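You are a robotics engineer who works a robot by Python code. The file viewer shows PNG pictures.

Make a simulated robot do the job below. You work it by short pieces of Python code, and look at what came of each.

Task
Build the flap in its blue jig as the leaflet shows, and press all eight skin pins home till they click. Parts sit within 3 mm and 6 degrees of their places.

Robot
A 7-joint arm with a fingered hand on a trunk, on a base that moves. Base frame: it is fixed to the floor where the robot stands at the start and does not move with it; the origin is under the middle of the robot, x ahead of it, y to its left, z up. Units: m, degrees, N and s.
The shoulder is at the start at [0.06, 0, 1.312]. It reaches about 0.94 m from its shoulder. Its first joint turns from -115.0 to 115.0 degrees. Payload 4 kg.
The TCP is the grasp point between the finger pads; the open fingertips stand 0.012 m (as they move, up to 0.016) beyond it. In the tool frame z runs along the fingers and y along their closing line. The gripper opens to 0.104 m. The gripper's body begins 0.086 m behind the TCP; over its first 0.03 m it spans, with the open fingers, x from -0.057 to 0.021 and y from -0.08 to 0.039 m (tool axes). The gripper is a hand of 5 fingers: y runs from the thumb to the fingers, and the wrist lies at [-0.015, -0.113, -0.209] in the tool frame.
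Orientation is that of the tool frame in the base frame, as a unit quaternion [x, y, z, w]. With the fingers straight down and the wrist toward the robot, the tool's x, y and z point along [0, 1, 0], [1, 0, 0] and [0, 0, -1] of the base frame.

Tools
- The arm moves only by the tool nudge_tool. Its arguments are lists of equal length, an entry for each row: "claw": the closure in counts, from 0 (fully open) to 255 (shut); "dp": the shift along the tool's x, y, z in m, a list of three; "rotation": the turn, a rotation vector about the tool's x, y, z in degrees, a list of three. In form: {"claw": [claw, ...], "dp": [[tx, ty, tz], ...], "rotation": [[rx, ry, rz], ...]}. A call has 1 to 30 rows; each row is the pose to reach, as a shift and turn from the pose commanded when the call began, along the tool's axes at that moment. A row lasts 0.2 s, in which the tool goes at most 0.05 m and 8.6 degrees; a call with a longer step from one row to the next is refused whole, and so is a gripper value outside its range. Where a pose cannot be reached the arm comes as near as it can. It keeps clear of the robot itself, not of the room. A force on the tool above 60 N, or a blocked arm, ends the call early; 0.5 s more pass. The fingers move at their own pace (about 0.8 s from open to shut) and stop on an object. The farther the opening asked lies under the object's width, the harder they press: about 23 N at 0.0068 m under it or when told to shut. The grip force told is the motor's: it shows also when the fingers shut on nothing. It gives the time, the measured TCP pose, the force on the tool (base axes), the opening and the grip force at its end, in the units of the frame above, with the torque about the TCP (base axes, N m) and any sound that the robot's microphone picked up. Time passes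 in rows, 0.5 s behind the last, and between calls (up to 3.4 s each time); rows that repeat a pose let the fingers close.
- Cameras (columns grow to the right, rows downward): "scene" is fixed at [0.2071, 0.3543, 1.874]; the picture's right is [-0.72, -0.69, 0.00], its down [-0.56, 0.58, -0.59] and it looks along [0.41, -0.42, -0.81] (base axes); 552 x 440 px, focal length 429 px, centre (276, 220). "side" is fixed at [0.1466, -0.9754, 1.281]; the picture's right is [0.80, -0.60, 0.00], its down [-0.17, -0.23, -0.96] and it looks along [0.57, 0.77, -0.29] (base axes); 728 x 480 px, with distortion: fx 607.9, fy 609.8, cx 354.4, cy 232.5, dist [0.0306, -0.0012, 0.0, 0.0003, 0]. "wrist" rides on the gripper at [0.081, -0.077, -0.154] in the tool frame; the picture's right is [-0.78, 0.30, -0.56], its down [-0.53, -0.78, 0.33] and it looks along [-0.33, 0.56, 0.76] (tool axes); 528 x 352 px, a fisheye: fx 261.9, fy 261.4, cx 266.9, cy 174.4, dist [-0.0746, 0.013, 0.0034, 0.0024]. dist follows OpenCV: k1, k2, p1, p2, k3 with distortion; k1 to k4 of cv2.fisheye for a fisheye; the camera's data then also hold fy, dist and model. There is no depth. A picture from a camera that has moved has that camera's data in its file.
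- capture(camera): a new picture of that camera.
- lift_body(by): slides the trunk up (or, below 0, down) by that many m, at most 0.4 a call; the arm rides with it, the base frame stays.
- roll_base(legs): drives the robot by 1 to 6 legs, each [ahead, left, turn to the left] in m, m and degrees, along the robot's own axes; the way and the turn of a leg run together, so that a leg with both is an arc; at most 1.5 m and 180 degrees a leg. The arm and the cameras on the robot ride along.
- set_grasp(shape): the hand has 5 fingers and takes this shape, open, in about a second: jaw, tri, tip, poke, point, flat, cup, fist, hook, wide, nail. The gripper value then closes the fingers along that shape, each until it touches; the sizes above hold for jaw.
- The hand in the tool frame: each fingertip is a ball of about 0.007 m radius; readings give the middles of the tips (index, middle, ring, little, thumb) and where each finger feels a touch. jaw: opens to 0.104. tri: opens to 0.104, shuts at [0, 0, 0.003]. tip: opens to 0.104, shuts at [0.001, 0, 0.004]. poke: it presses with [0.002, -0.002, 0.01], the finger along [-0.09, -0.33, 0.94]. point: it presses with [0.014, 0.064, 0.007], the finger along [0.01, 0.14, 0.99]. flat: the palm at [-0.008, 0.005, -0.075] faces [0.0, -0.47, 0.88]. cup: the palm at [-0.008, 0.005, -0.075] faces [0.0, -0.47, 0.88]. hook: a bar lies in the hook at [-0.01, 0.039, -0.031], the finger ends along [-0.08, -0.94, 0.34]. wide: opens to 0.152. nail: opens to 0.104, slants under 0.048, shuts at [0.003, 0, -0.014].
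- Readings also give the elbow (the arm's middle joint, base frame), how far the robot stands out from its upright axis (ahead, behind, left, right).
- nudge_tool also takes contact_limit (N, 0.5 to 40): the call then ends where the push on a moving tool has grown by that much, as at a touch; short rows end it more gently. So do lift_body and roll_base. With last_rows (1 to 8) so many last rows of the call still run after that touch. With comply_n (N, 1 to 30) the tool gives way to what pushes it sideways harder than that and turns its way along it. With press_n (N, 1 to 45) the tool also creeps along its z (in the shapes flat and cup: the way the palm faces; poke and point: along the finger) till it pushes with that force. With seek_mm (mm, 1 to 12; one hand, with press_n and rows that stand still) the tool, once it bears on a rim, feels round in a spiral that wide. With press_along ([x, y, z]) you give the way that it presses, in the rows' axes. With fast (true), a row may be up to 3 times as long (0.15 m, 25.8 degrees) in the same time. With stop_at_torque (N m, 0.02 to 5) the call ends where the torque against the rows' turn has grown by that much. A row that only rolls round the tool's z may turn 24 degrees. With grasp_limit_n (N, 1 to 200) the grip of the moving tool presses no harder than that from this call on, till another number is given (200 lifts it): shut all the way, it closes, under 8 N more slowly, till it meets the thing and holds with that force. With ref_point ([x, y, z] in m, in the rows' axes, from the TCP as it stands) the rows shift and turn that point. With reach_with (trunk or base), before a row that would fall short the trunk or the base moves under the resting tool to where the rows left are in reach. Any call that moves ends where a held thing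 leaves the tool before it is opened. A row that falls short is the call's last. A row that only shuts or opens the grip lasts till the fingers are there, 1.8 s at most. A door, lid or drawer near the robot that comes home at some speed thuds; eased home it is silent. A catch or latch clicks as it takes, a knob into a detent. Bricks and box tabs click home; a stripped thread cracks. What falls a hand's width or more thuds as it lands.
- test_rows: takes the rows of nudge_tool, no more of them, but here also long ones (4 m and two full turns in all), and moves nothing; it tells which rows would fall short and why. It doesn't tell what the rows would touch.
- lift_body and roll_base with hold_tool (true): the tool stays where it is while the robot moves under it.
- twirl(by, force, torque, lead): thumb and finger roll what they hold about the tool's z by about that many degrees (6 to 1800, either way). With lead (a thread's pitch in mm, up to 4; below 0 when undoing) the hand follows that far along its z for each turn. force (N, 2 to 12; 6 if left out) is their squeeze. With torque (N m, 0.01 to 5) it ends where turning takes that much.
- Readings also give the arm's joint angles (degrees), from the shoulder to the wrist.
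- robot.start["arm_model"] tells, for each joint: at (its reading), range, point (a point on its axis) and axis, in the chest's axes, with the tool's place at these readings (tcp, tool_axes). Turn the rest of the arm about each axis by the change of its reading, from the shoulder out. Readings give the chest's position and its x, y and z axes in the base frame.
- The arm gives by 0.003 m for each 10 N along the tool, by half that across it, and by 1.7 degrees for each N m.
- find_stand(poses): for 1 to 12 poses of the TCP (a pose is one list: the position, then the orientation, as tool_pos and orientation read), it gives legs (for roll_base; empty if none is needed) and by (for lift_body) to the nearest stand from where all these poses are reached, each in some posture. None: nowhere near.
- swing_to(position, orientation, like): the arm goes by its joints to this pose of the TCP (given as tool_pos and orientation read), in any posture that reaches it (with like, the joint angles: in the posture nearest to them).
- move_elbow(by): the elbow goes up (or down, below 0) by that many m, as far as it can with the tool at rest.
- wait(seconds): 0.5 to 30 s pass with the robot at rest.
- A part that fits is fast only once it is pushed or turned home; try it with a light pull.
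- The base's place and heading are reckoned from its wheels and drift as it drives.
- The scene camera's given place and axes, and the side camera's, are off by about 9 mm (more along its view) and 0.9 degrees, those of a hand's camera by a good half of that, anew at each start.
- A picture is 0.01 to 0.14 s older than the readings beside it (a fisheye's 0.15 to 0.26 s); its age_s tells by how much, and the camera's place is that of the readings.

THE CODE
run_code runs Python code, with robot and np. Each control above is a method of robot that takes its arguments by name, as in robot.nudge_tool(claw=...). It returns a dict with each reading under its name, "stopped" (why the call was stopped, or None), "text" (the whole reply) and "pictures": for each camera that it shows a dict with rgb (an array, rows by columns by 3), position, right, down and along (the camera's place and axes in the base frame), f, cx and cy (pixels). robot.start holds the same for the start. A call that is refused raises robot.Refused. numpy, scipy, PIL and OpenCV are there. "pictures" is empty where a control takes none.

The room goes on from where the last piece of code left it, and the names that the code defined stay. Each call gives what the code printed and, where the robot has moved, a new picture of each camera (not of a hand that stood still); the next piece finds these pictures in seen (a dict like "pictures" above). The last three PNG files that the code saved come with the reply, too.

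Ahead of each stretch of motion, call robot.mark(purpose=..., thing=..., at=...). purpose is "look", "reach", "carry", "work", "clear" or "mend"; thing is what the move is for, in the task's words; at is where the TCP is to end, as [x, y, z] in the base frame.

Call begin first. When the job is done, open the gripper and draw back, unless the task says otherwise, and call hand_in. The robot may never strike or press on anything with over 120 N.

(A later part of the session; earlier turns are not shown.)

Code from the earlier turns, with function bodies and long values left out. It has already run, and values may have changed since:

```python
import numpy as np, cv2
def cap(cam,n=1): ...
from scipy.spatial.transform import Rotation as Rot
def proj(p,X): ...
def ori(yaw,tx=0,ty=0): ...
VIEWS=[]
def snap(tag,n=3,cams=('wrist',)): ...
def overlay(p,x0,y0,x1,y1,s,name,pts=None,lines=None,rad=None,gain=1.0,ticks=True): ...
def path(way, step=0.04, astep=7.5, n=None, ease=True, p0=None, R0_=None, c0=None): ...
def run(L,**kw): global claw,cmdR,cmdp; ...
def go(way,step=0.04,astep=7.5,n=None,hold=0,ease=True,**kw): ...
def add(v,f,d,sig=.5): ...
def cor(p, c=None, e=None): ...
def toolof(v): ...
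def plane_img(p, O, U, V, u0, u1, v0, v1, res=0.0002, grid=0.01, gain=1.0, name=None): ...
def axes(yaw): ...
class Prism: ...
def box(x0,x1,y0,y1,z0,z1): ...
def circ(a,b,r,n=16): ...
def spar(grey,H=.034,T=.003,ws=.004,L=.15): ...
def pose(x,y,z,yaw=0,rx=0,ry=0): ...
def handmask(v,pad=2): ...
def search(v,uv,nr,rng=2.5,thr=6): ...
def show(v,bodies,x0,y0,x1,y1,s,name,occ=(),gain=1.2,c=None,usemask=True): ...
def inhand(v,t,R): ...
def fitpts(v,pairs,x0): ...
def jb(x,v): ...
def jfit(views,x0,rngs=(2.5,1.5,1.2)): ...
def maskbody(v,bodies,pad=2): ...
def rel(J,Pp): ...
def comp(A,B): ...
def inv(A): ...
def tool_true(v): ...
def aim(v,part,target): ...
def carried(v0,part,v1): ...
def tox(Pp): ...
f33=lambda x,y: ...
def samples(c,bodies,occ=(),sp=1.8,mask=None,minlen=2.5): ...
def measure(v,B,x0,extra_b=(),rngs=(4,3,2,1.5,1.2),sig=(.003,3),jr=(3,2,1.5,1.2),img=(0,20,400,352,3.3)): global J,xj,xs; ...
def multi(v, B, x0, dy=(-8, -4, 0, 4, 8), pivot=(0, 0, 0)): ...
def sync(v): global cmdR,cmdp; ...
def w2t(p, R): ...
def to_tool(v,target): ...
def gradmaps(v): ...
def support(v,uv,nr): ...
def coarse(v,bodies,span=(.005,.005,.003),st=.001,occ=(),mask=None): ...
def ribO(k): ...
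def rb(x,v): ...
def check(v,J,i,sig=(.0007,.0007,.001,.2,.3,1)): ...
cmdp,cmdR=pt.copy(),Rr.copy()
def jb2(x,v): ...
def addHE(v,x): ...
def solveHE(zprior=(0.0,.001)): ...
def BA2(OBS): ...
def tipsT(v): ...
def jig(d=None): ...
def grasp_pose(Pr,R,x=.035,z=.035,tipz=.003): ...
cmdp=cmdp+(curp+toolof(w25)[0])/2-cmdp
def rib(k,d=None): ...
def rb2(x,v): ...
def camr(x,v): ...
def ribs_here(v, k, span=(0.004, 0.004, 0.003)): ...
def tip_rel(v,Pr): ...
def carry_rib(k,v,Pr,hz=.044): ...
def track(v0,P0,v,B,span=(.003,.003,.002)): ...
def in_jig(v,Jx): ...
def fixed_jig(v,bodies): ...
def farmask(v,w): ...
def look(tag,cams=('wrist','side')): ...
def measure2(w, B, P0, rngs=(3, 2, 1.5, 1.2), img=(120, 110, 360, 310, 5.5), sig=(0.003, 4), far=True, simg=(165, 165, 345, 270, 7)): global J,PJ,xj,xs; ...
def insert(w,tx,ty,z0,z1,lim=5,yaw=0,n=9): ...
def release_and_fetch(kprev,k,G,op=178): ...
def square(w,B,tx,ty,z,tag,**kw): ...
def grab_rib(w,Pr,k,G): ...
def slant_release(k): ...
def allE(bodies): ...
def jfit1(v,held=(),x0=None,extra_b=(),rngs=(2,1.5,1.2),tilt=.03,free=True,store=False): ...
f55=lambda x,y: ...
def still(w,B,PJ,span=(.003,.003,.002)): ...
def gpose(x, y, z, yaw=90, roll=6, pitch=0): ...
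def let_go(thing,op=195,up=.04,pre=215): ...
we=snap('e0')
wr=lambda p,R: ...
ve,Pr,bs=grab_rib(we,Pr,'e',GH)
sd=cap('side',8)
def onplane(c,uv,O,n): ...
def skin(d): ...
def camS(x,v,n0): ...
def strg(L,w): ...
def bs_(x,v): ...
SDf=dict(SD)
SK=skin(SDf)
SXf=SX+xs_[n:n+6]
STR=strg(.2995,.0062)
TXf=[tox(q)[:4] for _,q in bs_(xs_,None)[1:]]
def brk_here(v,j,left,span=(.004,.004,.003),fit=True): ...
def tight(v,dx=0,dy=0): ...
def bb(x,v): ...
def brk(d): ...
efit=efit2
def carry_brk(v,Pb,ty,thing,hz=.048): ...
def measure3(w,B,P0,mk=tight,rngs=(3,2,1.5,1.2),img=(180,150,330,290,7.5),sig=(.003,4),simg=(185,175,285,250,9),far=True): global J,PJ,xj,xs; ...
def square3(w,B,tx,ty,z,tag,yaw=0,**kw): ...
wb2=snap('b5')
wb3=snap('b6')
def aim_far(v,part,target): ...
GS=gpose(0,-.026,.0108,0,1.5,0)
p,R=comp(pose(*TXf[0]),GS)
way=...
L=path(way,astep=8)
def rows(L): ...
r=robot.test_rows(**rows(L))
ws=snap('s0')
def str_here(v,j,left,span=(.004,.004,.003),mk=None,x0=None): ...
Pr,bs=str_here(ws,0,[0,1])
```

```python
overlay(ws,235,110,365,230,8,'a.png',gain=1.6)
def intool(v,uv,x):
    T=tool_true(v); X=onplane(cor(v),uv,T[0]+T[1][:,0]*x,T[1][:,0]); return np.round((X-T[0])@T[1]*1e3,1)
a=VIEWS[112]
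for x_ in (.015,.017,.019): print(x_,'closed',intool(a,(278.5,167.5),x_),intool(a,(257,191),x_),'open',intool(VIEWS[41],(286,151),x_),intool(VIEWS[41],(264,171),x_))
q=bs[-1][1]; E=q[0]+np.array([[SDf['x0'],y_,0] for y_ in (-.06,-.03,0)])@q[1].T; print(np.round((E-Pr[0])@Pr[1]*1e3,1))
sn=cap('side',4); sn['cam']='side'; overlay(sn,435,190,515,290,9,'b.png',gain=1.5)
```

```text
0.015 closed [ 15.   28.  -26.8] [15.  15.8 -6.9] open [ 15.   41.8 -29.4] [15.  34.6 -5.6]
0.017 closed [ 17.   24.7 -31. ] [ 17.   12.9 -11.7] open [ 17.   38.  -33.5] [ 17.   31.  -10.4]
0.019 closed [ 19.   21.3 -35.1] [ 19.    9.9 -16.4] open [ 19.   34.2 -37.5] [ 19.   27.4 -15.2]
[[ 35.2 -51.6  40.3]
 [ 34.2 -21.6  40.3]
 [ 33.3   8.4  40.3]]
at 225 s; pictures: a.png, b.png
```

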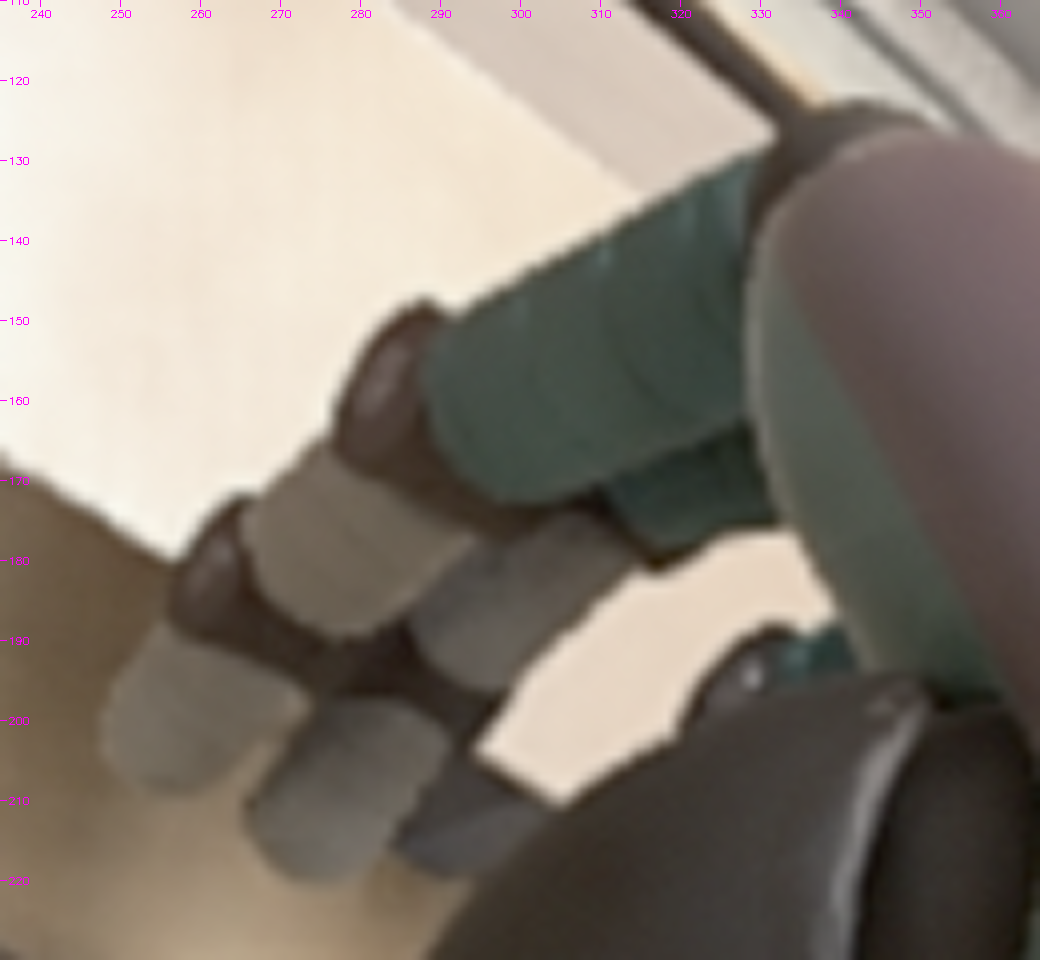

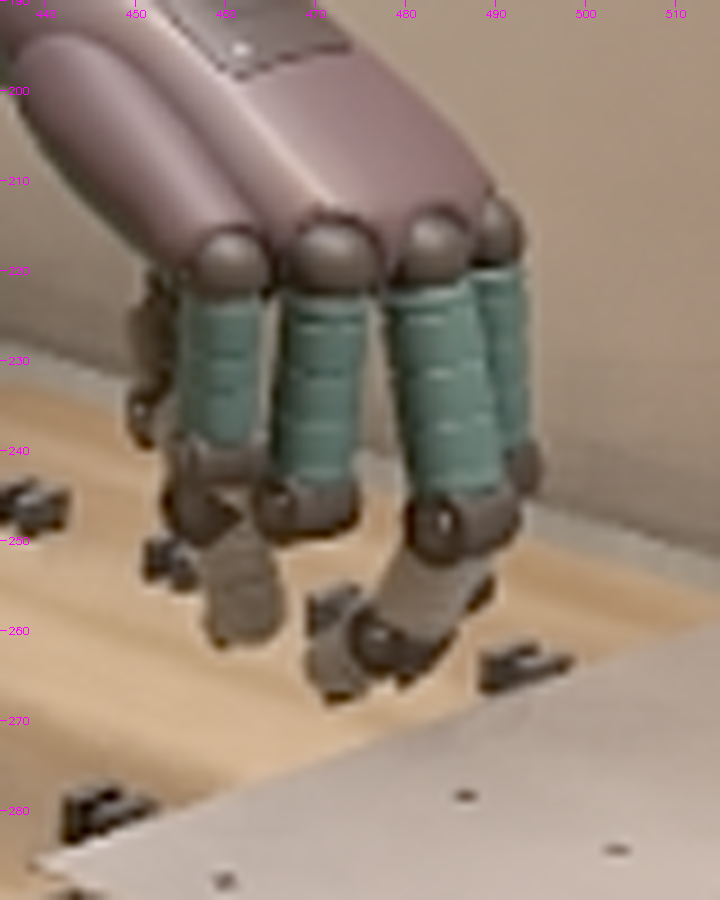

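```python
T=tool_true(ws); c=cor(sn)
print(proj(c,T[0]+ws['tips']@T[1].T).round(1)); print(ws['tips'])
def st(uv,x): X=onplane(c,np.array(uv,float),T[0]+T[1][:,0]*x,T[1][:,0]); return np.round((X-T[0])@T[1]*1e3,1)
overlay(sn,455,205,505,275,14,'a.png',gain=1.6,pts=proj(c,T[0]+ws['tips']@T[1].T))
for nm,uv,x_ in [('mid tip',(473,264.3),-.0085),('mid DIP',(479.5,260.8),-.009),('mid PIP',(486.6,248.3),-.0095),('mid MCP',(483.3,217.3),-.011),('idx PIP',(489.5,242.8),.010),('idx MCP',(489.5,215.5),.011),('ring PIP',(469,246.3),-.029),('ring MCP',(472.3,218),-.03),('lit PIP',(459,241.5),-.046),('thumb tip',(461.7,257.5),0)]:
    print(nm,st(uv,x_))
```

```text
[[480.5 261.8]
 [473.7 263.6]
 [458.9 229.6]
 [454.4 226.6]
 [463.7 257.3]]
[[ 0.0079  0.0149  0.0041]
 [-0.009   0.0145  0.0038]
 [-0.0252 -0.0072 -0.055 ]
 [-0.0359 -0.0077 -0.0622]
 [-0.0002 -0.0168  0.0022]]
Traceback (most recent call last):
  File "code119", line 4, in <module>
    overlay(sn,455,205,505,275,14,'a.png',gain=1.6,pts=proj(c,T[0]+ws['tips']@T[1].T))
    ~~~~~~~^^^^^^^^^^^^^^^^^^^^^^^^^^^^^^^^^^^^^^^^^^^^^^^^^^^^^^^^^^^^^^^^^^^^^^^^^^^
  File "code8", line 9, in overlay
    for X,u in zip(pts,T(proj(p,pts))):
                         ~~~~^^^^^^^
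  File "code3", line 5, in proj
    X=np.atleast_2d(np.asarray(X,float)); c=(X-p['position'])@Rcam(p).T
                                             ~^~~~~~~~~~~~~~
ValueError: operands could not be broadcast together with shapes (5,2) (3,)
at 225 s; pictures: none, as the robot has not moved
```

```python
for nm,uv,x_ in [('mid tip',(473,264.3),-.0085),('mid DIP',(479.5,260.8),-.009),('mid PIP',(486.6,248.3),-.0095),('mid MCP',(483.3,217.3),-.011),('idx PIP',(489.5,242.8),.010),('idx MCP',(489.5,215.5),.011),('ring PIP',(469,246.3),-.029),('ring MCP',(472.3,218),-.03),('lit PIP',(459,241.5),-.046),('thumb tip',(461.7,257.5),0)]:
    print(nm,st(uv,x_))
overlay(c,445,205,505,275,13,'a.png',gain=1.6,pts=T[0]+ws['tips']@T[1].T)
```

```text
mid tip [-8.5 12.7  5.6]
mid DIP [-9.  27.2 -4.7]
mid PIP [ -9.5  41.6 -30.5]
mid MCP [-11.   32.8 -82.2]
idx PIP [ 10.   30.9 -33.7]
idx MCP [ 11.   27.2 -80.5]
ring PIP [-29.   20.3 -32.8]
ring MCP [-30.   25.9 -82.9]
lit PIP [-46.   13.3 -42.8]
thumb tip [  0.  -21.5   3.9]
at 225 s; pictures: a.png
```

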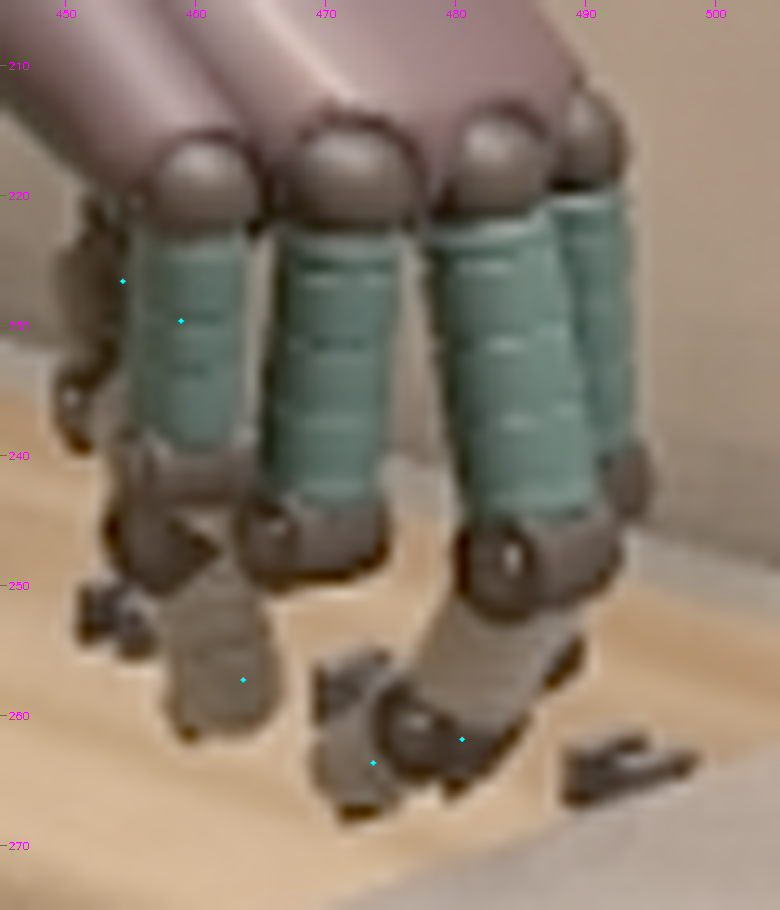

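```python
Ps=Pr
def rodpose(v,P,x,y,z,roll): return to_tool(v,comp(P,gpose(x,y,z,0,roll,0)))
p1,R1=rodpose(ws,Ps,-.046,0,.040,.5); p2,_=rodpose(ws,Ps,-.046,0,.018,.5); p3,_=rodpose(ws,Ps,-.046,0,.007,.5)
L=path([(p1+[0,0,.004],R1,0)],n=6)
cl=[212,200,165,115,60,15]; L=[(p,R,c) for (p,R,_),c in zip(L,cl)]
L+=[(p1,R1,0),(p1-[0,0,.006],R1,0),(p1-[0,0,.013],R1,0),(p2,R1,0),(p2,R1,0),(p2,R1,0)]
run(L)
v=snap('s1'); Pr,bs=str_here(v,0,[0,1]); tip_rel(v,Pr); print(v['tips'])
show(v,bs,0,0,528,352,2.2,'a.png')
```

```text
t 227.7 pos [ 0.9346 -0.2599  0.889 ] pos-cmd mm [ 0.2  0.6 -2.2] rot-cmd [0.16 0.11 0.18] F [0.6, -0.5, -0.1] T [-0.02, 0.0, 0.03] open 0.1015 grip 0.1 q [-24.1, 88.8, -78.2, 49.0, 44.8, 68.7, 75.0] stopped None
   > mean force: [0.54, -0.04, -0.01]
   > joints allow a turn about the tool's z of: [30.0, -170.0]
n, mad: [(952, 0.35)]
shift [-0.3  0.1  0.4 -0.8  0. ] -0.15 skin [ 0.5  0.6 -0.5] -0.21
tips in part frame mm [[11.4, 9.4, 17.1], [11.2, -8.9, 15.8], [-107.0, -0.5, 16.3]]
[[ 0.0094  0.0589  0.0025]
 [-0.0089  0.0587  0.0038]
 [-0.0252 -0.0072 -0.055 ]
 [-0.0359 -0.0077 -0.0622]
 [ 0.     -0.0595  0.0021]]
at 228 s; pictures: scene, wrist, side, a.png
```

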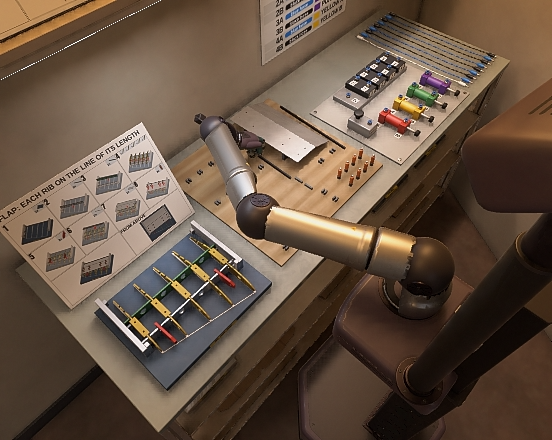

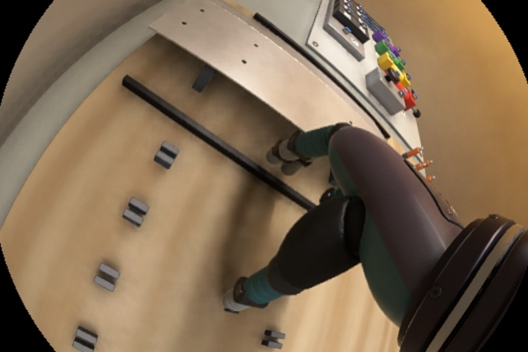

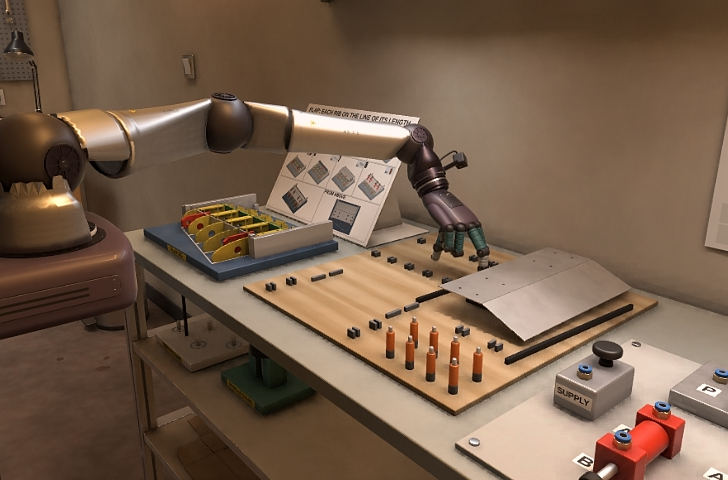

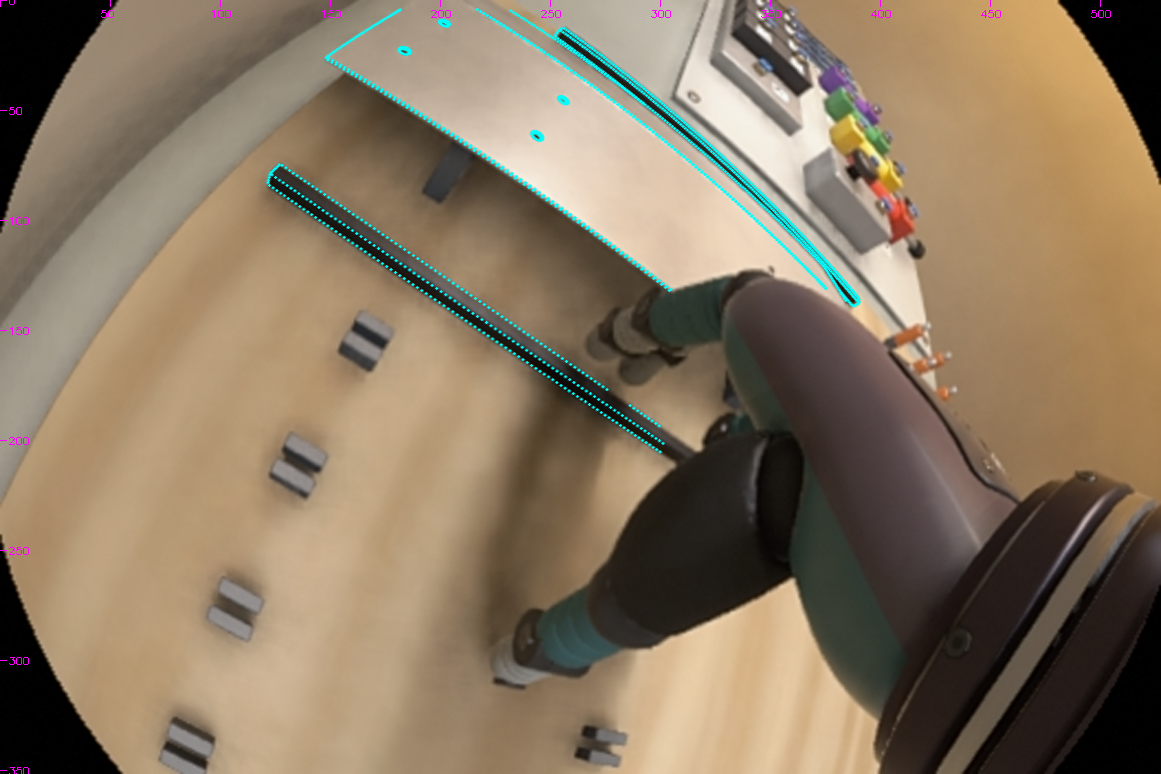

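```python
p0=cmdp.copy()
L=[(p0+[0,-.001,-z],cmdR,0) for z in (.004,.007,.0085,.010,.0115,.013)]
r=run(L,contact_limit=2)
v=snap('s2'); Ps,bs=str_here(v,0,[0,1]); tip_rel(v,Ps); print(v['tips'])
```

```text
t 229.7 pos [ 0.933  -0.2615  0.8802] pos-cmd mm [0. 0. 0.] rot-cmd [0.05 0.23 0.06] F [0.4, 0.0, 0.3] T [-0.04, 0.0, 0.0] open 0.1014 grip 0.1 q [-24.0, 89.6, -77.7, 49.0, 44.7, 67.9, 75.5] stopped stopped in row 6: the force on the tool changed by as much as was asked; the commanded pose now lies on the row's line, as far along as the tool got
   > touch: [-, [-0.0114, 0.0622, 0.012], -, -, -]
   > joints allow a turn about the tool's z of: [30.0, -170.0]
   > stopped in row 6: the force on the tool changed by as much as was asked; the commanded pose now lies on the row's line, as far along as the tool got
n, mad: [(931, 0.39)]
shift [ 0.3  0.7  1.4 -0.8 -0. ] -0.13 skin [ 0.4  0.6 -0.7] -0.42
tips in part frame mm [[13.2, 8.9, 5.4], [13.0, -9.4, 4.1], [-105.2, -0.9, 4.0]]
[[ 0.0094  0.0589  0.0025]
 [-0.0089  0.0587  0.0038]
 [-0.0252 -0.0072 -0.055 ]
 [-0.0359 -0.0077 -0.0622]
 [ 0.     -0.0595  0.0021]]
at 230 s; pictures: scene, wrist, side
```

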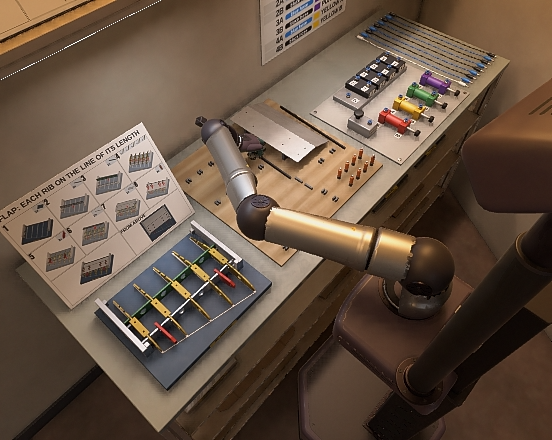

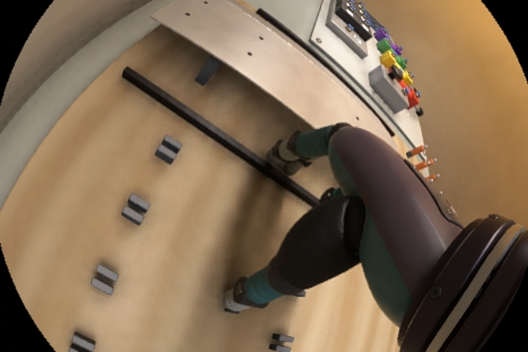

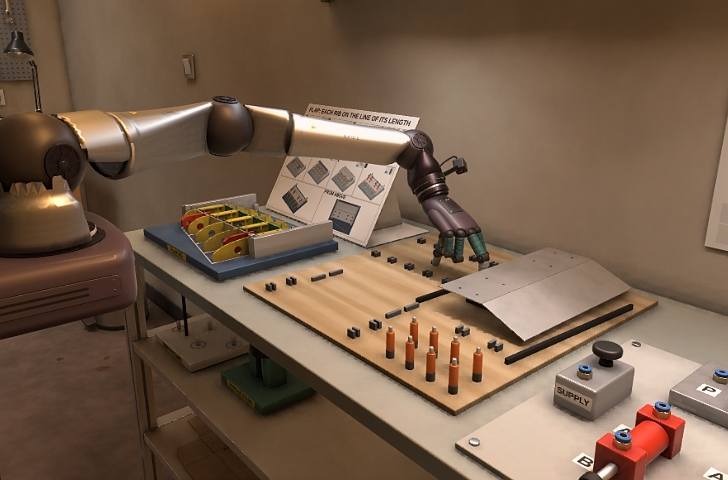

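```python
v2_=v; v1_=VIEWS[-2]
VS=[sd,we,ve,ws,v1_,v2_,wb2,wb3]
def strg2(L,w,h): return [box(-w/2,w/2,-L/2,L/2,0,h)]
def bs2(x,v):
    S_=strg2(.2995+x[0],.006+x[1],.0062+x[2]); 
    js=(1,) if (v is wb2 or v is wb3) else ((0,1) if v is sd else (0,))
    return [(S_,pose(*(TXf[j]+np.r_[x[3+3*j:5+3*j],x[9]-x[2],x[5+3*j]]))) for j in js]
n0=10; sig=[.002,.001,.003]+[.002,.002,.3]*2+[.002]+[.0012]*(3*(len(VS)-1))
for vv in VS[1:]: vv.pop('mask',None)
x=efit(VS,bs2,np.zeros(len(sig)),sig,cam=lambda x,v:camS(x,v,n0),occ=lambda x:[(SK,pose(*SXf))],rngs=(3,2.5,2,1.5,1.2),names='L w h x1 y1 a1 x2 y2 a2 ztop')
print(np.round(x[n0:].reshape(-1,3)*1e3,1))
show(v2_,bs2(x,v2_),110,55,210,135,10,'a.png',c=camS(x,v2_,n0),gain=2.2); overlay(v2_,110,55,210,135,10,'b.png',gain=2.2)
show(wb3,bs2(x,wb3),190,245,280,320,10,'c.png',c=camS(x,wb3,n0),gain=2.2)
```

```text
n, mad: [(276, 0.25), (370, 0.1), (341, 0.1), (284, 0.16), (284, 0.1), (238, 0.08), (271, 0.13), (254, 0.1)]
L -0.0005(0.0007), w -0.0003(0.0000), h 0.0018(0.0001), x1 -0.0005(0.0005), y1 -0.0003(0.0004), a1 0.0036(0.0133), x2 -0.0007(0.0007), y2 -0.0004(0.0003), a2 -0.1964(0.0230), ztop 0.0009(0.0003)
[[-1.2  0.4 -0.3]
 [ 1.5  0.4  0.5]
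 [-0.8  0.7 -0.5]
 [ 0.5  0.2  0.7]
 [-0.4 -0.1  0.1]
 [-0.1  0.1  0.7]
 [-0.2  0.9  0.2]]
at 230 s; pictures: a.png, b.png, c.png
```

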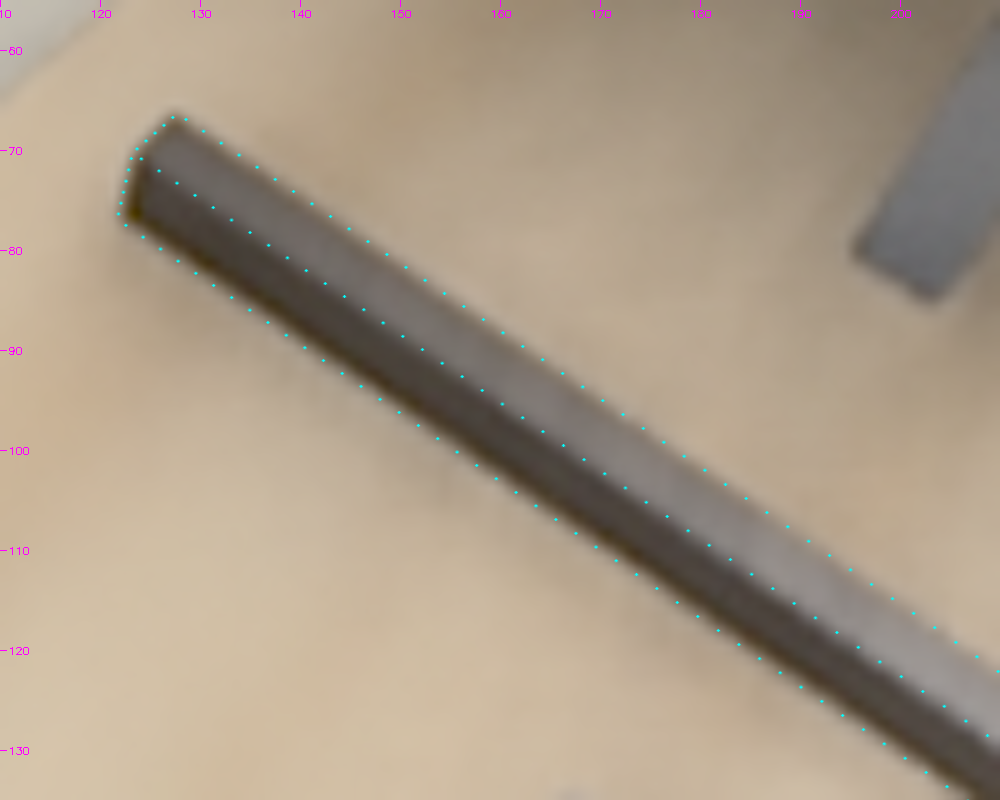

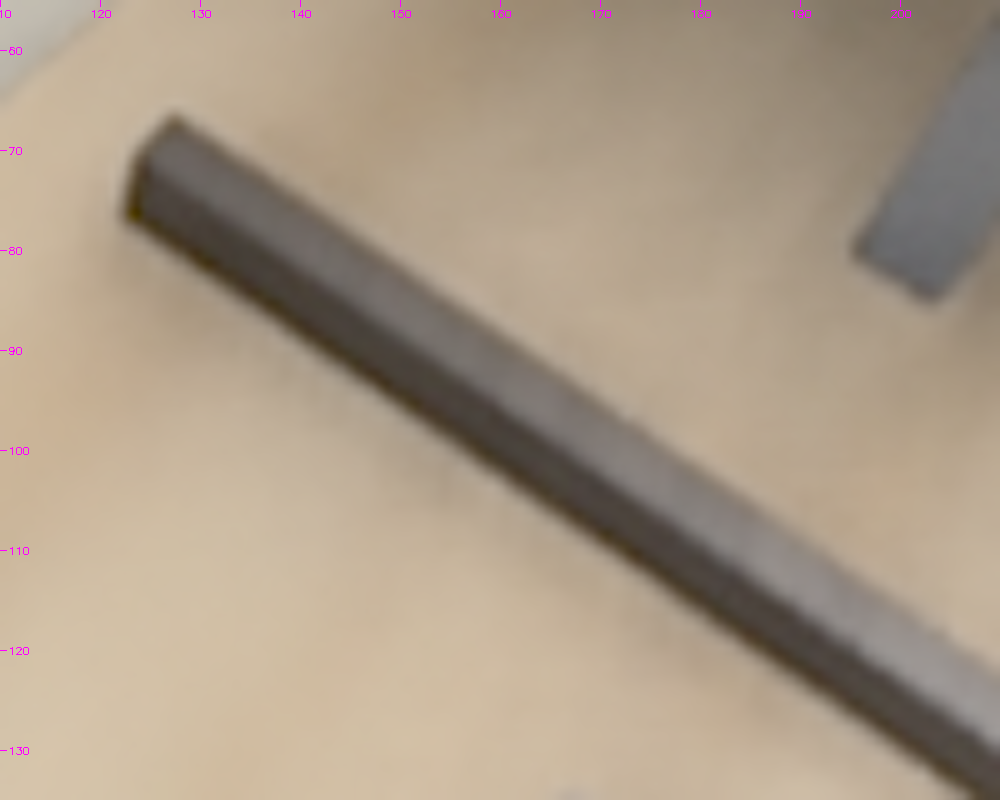

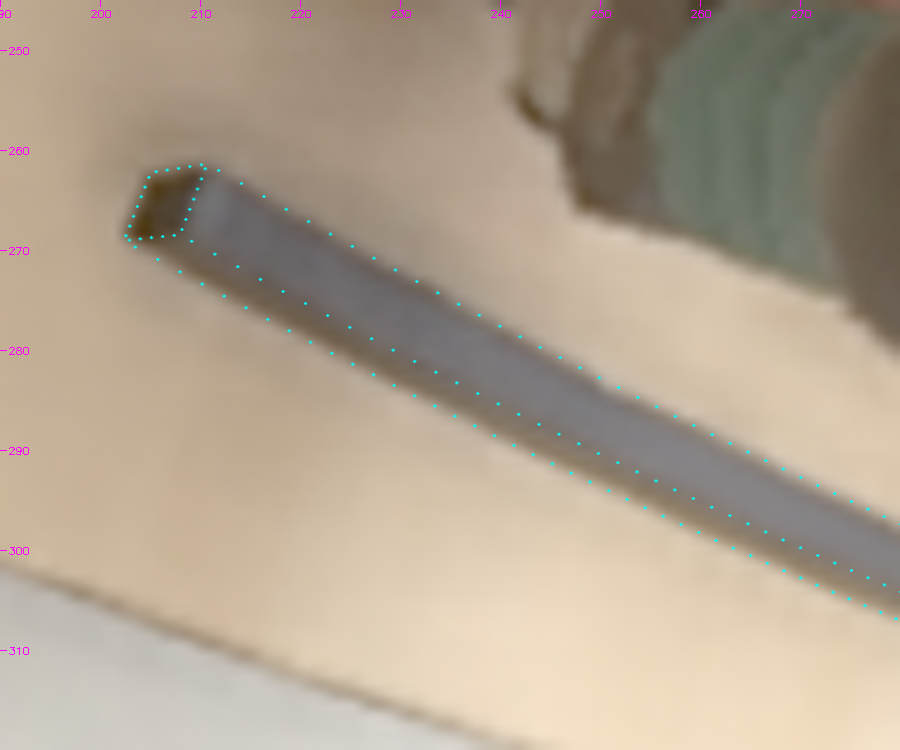

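```python
TXf=[TXf[j]+np.r_[x[3+3*j:5+3*j],x[9]-x[2],x[5+3*j]] for j in (0,1)]; STR=strg2(.299,.0059,.008); print(TXf)
Ps,bs=str_here(v2_,0,[0,1]); tip_rel(v2_,Ps)
robot.mark(purpose='work',thing='first black stringer',at=[.9335,-.2880,.8815])
p0=cmdp.copy()
run([(p0+[0,y_,.0012],cmdR,0) for y_ in (.002,.004,.006,.0075,.0075)])
v=snap('s3')
def rod_fit(v,P0,others=True,sig=(.002,.002,.001,1,.3,8)):
    # rod pose with the skin as reference for the camera's shift
    def b(x,v): 
        return [(STR,comp(pose(*x[6:9]),comp(P0,comp(pose(x[0],x[1],x[2],x[3],x[4],0),pose(0,0,0,0,0,x[5])))))]+[(SK,pose(*(SXf+np.r_[x[6:9],0,0,0])))]
    d=coarse(v,b(np.zeros(9),v)[1:],span=(.003,.003,.002)); x=np.r_[np.zeros(6),d]
    e=coarse(v,b(x,v)[:1],span=(.001,.012,.0),st=.001); x[:3]=P0[1].T@e
    x=efit([v],b,x,list(sig)+[.001]*3,rngs=(2.5,2,1.5,1.2),names='x y z yaw pitch roll cx cy cz'); return x,b(x,v)
x,bs=rod_fit(v,pose(*TXf[0]),sig=(.002,.001,.0003,1,.05,8)); tip_rel(v,bs[0][1])
show(v,bs,110,45,310,205,6,'a.png',gain=2)
```

```text
[array([  0.9352,  -0.3083,   0.8699, -89.6838]), array([  0.8943,  -0.531 ,   0.8699, -90.9946])]
n, mad: [(922, 0.26)]
shift [ 0.6  0.5  0.4 -0.4  0. ] -0.04 skin [0.3 0.5 0. ] -0.39
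tips in part frame mm [[12.7, 8.7, 7.3], [12.5, -9.6, 6.0], [-105.7, -0.9, 5.9]]
t 230.8 pos [ 0.9321 -0.2542  0.8812] pos-cmd mm [-0.9 -0.2 -0.2] rot-cmd [0.16 0.11 0.07] F [0.7, -0.1, 0.1] T [-0.05, 0.03, 0.05] open 0.1016 grip 0.2 q [-24.7, 89.4, -77.6, 49.1, 44.5, 68.3, 76.0] stopped None
   > touch: [-, [-0.009, 0.0544, 0.0071], -, -, -]
   > joints allow a turn about the tool's z of: [30.0, -170.0]
n, mad: [(679, 0.26)]
x -0.0022(0.0004), y -0.0004(0.0005), z 0.0000(0.0003), yaw -0.0621(0.0942), pitch -0.0007(0.0499), roll -5.6037(1.4139), cx 0.0001(0.0003), cy 0.0032(0.0003), cz 0.0012(0.0002)
tips in part frame mm [[11.3, 9.0, 6.2], [11.0, -9.3, 4.9], [-106.6, -0.7, 16.8]]
at 231 s; pictures: scene, wrist, side, a.png
```

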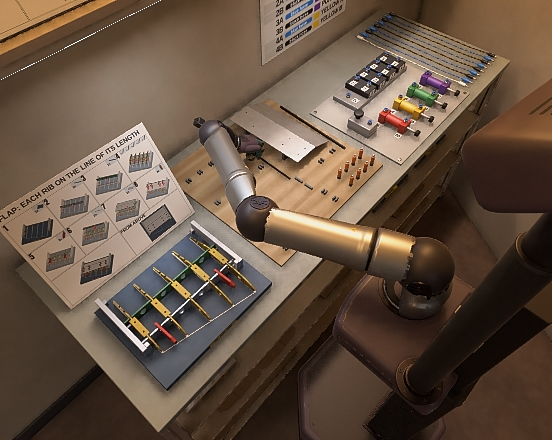

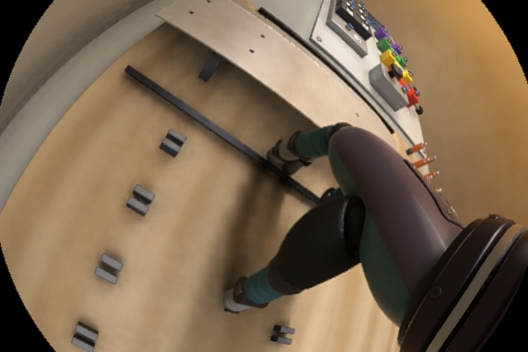

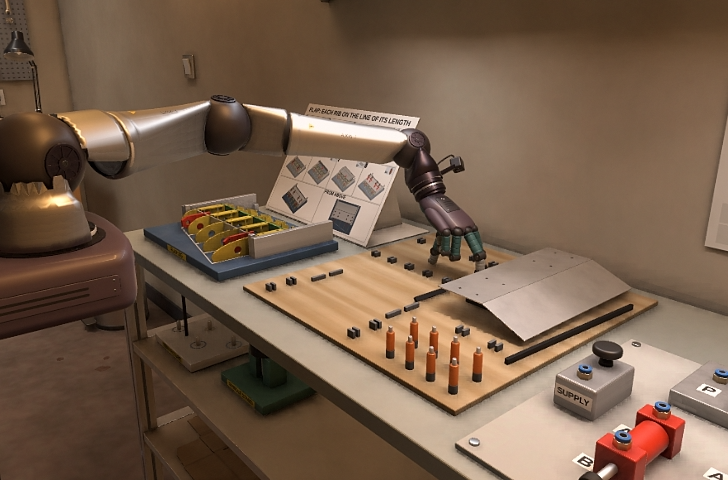

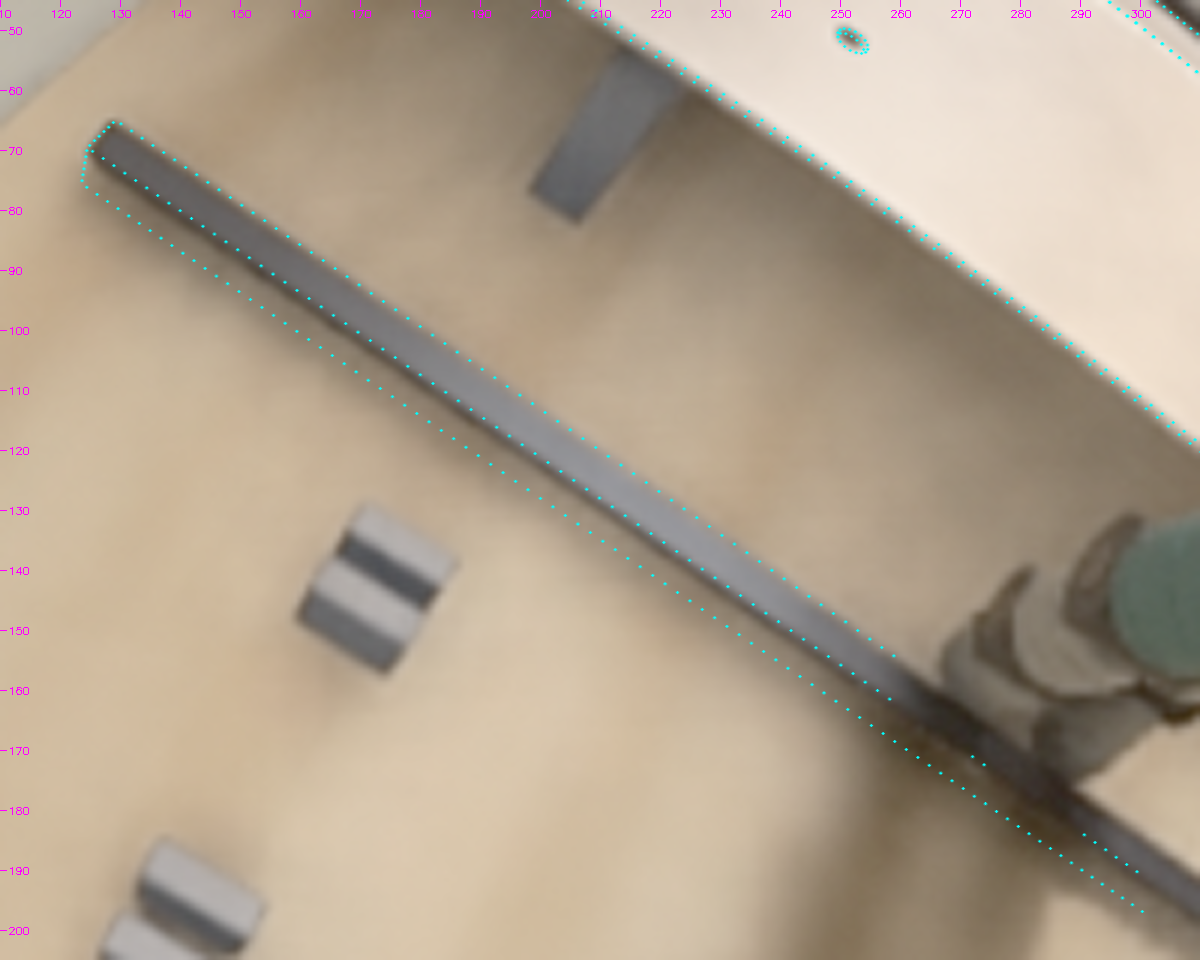

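```python
robot.mark(purpose='mend',thing='first black stringer',at=[float(a) for a in cmdp+[0,-.008,.001]])
p0=cmdp.copy()
run([(p0+[0,-y_,z_],cmdR,0) for y_,z_ in ((.0015,0),(.0035,0),(.0055,0),(.0075,.0005),(.0085,.001),(.0085,.001))])
v=snap('s4')
x,bs=rod_fit(v,pose(*TXf[0]),sig=(.002,.001,.0003,1,.05,8)); tip_rel(v,bs[0][1])
show(v,bs,110,45,310,205,5,'a.png',gain=2)
```

```text
t 232.5 pos [ 0.933  -0.2618  0.8819] pos-cmd mm [ 0.   0.7 -0.5] rot-cmd [0.16 0.11 0.07] F [-0.4, 0.2, -0.1] T [0.0, 0.03, 0.0] open 0.1017 grip 0.1 q [-23.9, 89.2, -77.5, 49.0, 44.4, 67.9, 75.4] stopped None
   > joints allow a turn about the tool's z of: [30.0, -170.0]
n, mad: [(754, 0.21)]
x 0.0008(0.0003), y -0.0006(0.0004), z -0.0001(0.0003), yaw 0.1039(0.0647), pitch -0.0071(0.0499), roll -1.2569(0.6905), cx -0.0009(0.0003), cy -0.0002(0.0003), cz 0.0008(0.0002)
tips in part frame mm [[13.5, 9.5, 9.0], [13.3, -8.8, 7.8], [-104.8, 0.1, 10.6]]
at 233 s; pictures: scene, wrist, side, a.png
```

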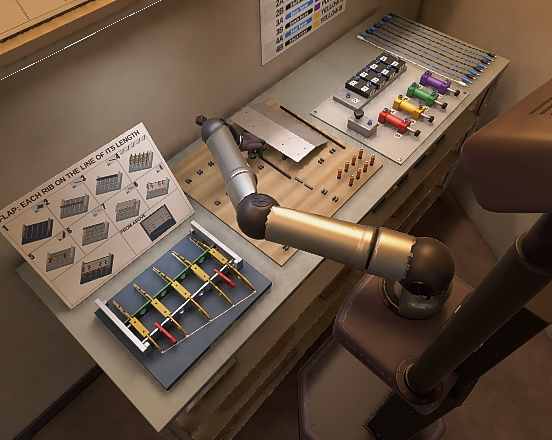

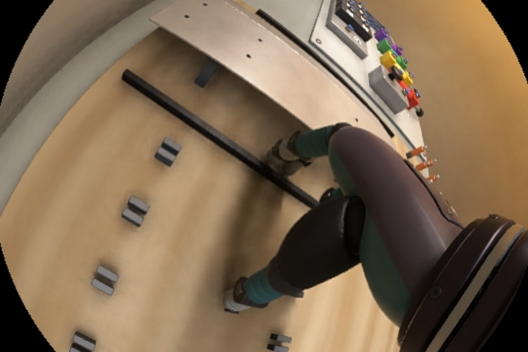

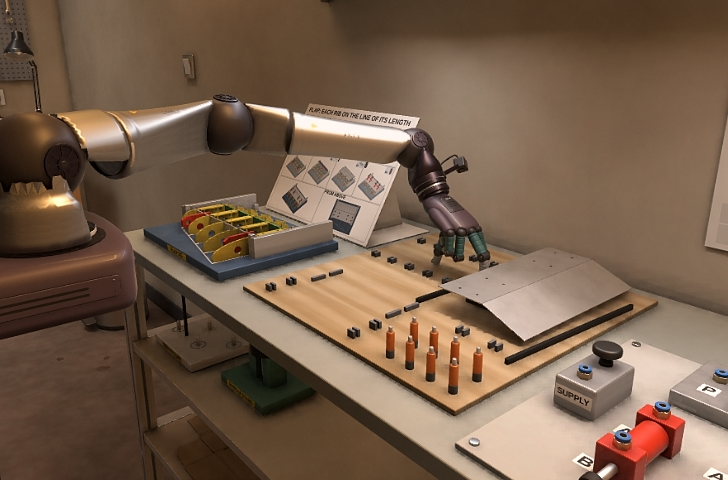

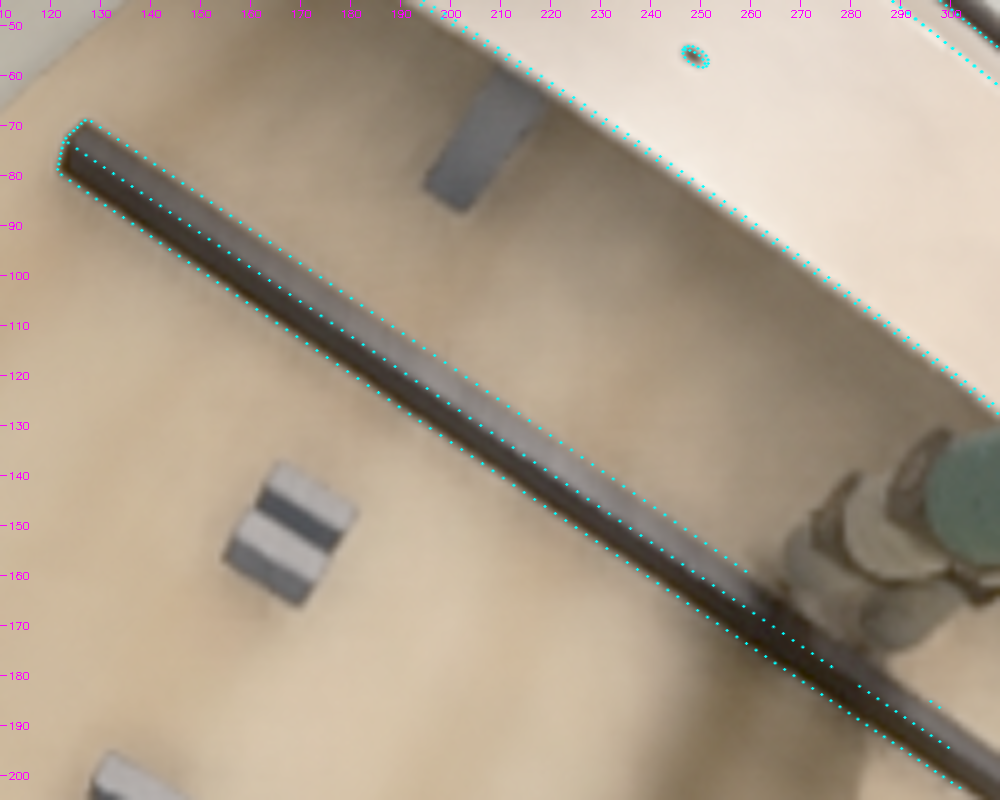

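```python
TXf[0]=TXf[0]+[0,-.0003,0,.05]
GS2=gpose(.0018,.035,.0108,0,2.3,0)
p,R=comp(pose(*TXf[1]),GS2); print(p)
robot.mark(purpose='reach',thing='black stringer (right)',at=[float(a) for a in p])
p0=cmdp.copy()
L=[(p0+[0,0,.004],cmdR,0),(p0+[0,0,.012],cmdR,0),(p0+[0,0,.024],cmdR,10)]
L+=path([(p0+[0,-.012,.052],None,110),([.931,-.36,.95],R,225),(p+[0,.03,.058],R,225),(p+[0,0,.03],R,225)],p0=L[-1][0],c0=10,step=.035)
run(L+[L[-1]]*3)
v=snap('t0'); Ps,bs=str_here(v,1,[0,1]); tip_rel(v,Ps)
def edge_rel(bs,Ps,xk,zk,yl):
    q=bs[-1][1]; E=q[0]+np.array([[xk,y_,zk] for y_ in yl])@q[1].T; print('skin edge in rod frame',np.round((E-Ps[0])@Ps[1]*1e3,1).tolist())
edge_rel(bs,Ps,SDf['x1'],SDf['z1'],(-.035,-.02,0))
show(v,bs,0,0,528,352,2.2,'a.png')
```

```text
[ 0.9293 -0.5334  0.8807]
t 236.9 pos [ 0.9296 -0.5326  0.9085] pos-cmd mm [ 0.3  0.8 -2.2] rot-cmd [0.24 0.21 0.19] F [-1.1, -0.1, 0.8] T [-0.01, 0.0, 0.01] open 0.0124 grip 0.1 q [12.4, 89.7, -77.1, 21.2, 42.4, 66.7, 66.5] stopped None
   > mean force: [-0.13, 0.1, 0.06]
   > joints allow a turn about the tool's z of: [0.0, -110.0]
n, mad: [(514, 0.09)]
shift [-1.3  0.8  0.9  0.4 -0.1] -0.02 skin [-0.2 -0.   0.3] 0.1
tips in part frame mm [[17.5, 46.0, 31.8], [16.8, 28.5, 31.4], [-9.7, 37.0, 31.9]]
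skin edge in rod frame [[-23.1, 19.9, 13.1], [-24.0, 34.9, 13.1], [-25.2, 54.8, 13.1]]
at 237 s; pictures: scene, wrist, side, a.png
```

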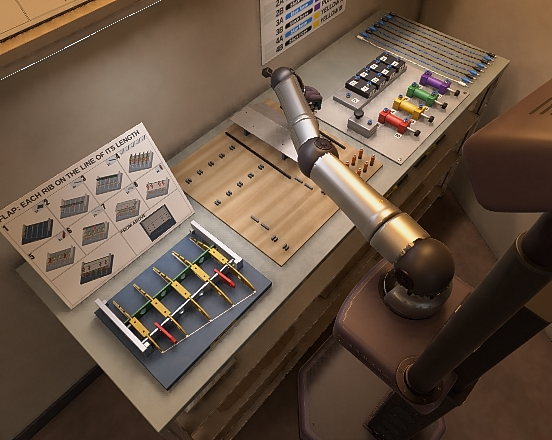

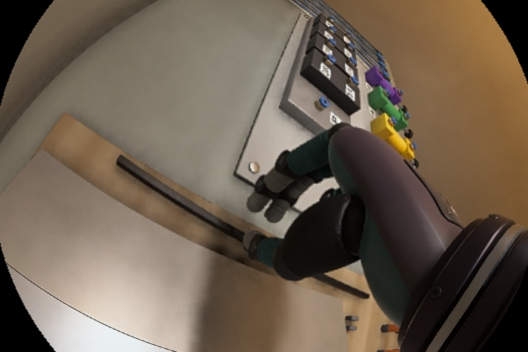

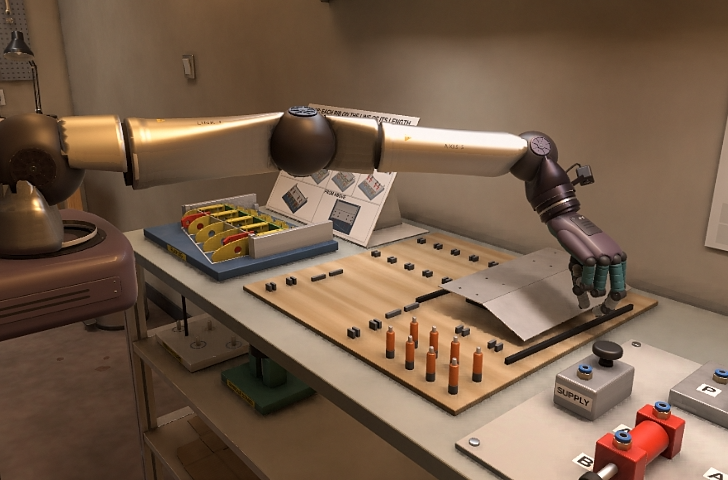

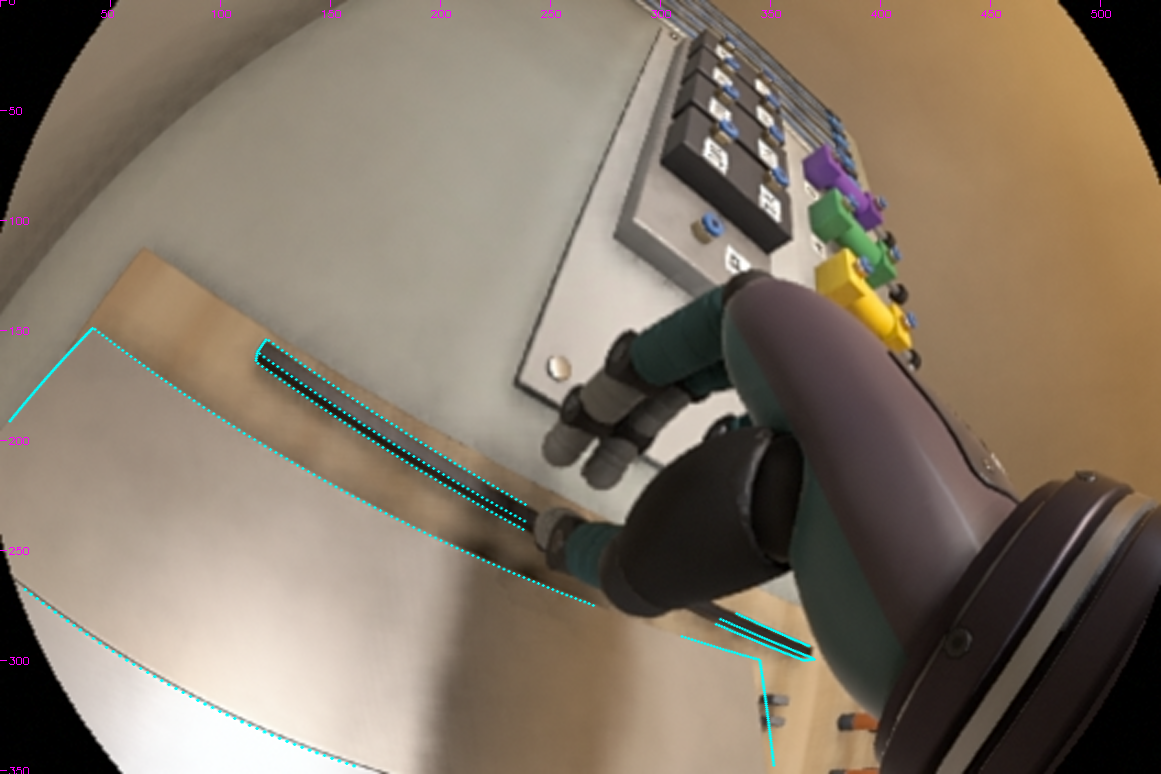

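```python
p,R=to_tool(v,comp(Ps,gpose(.0022,.032,.0185,0,2.3,0)))
go([(p,R,225)],n=4,hold=2,ease=False)
v=snap('t1'); Ps,bs=str_here(v,1,[0,1]); Q=tip_rel(v,Ps); edge_rel(bs,Ps,SDf['x1'],SDf['z1'],(-.02,))
show(v,bs,180,170,330,290,6,'a.png',gain=1.6)
```

```text
t 238.3 pos [ 0.9254 -0.5306  0.8924] pos-cmd mm [ 1.3  0.6 -1.4] rot-cmd [ 0.34  0.02 -0.11] F [0.0, 0.9, 0.5] T [-0.01, -0.01, 0.01] open 0.0124 grip 0.2 q [10.0, 90.5, -76.6, 25.8, 42.4, 63.9, 66.6] stopped None
   > mean force: [-0.04, -0.06, 0.02]
   > joints allow a turn about the tool's z of: [10.0, -110.0]
n, mad: [(458, 0.08)]
shift [ 3.1 -0.3  0.2 -0.1 -0.4] -0.07 skin [0.1 0.1 0.1] 0.01
tips in part frame mm [[13.0, 36.4, 17.9], [12.1, 18.9, 17.5], [-14.3, 27.6, 17.8]]
skin edge in rod frame [[-24.4, 35.4, 12.9]]
at 238 s; pictures: scene, wrist, side, a.png
```

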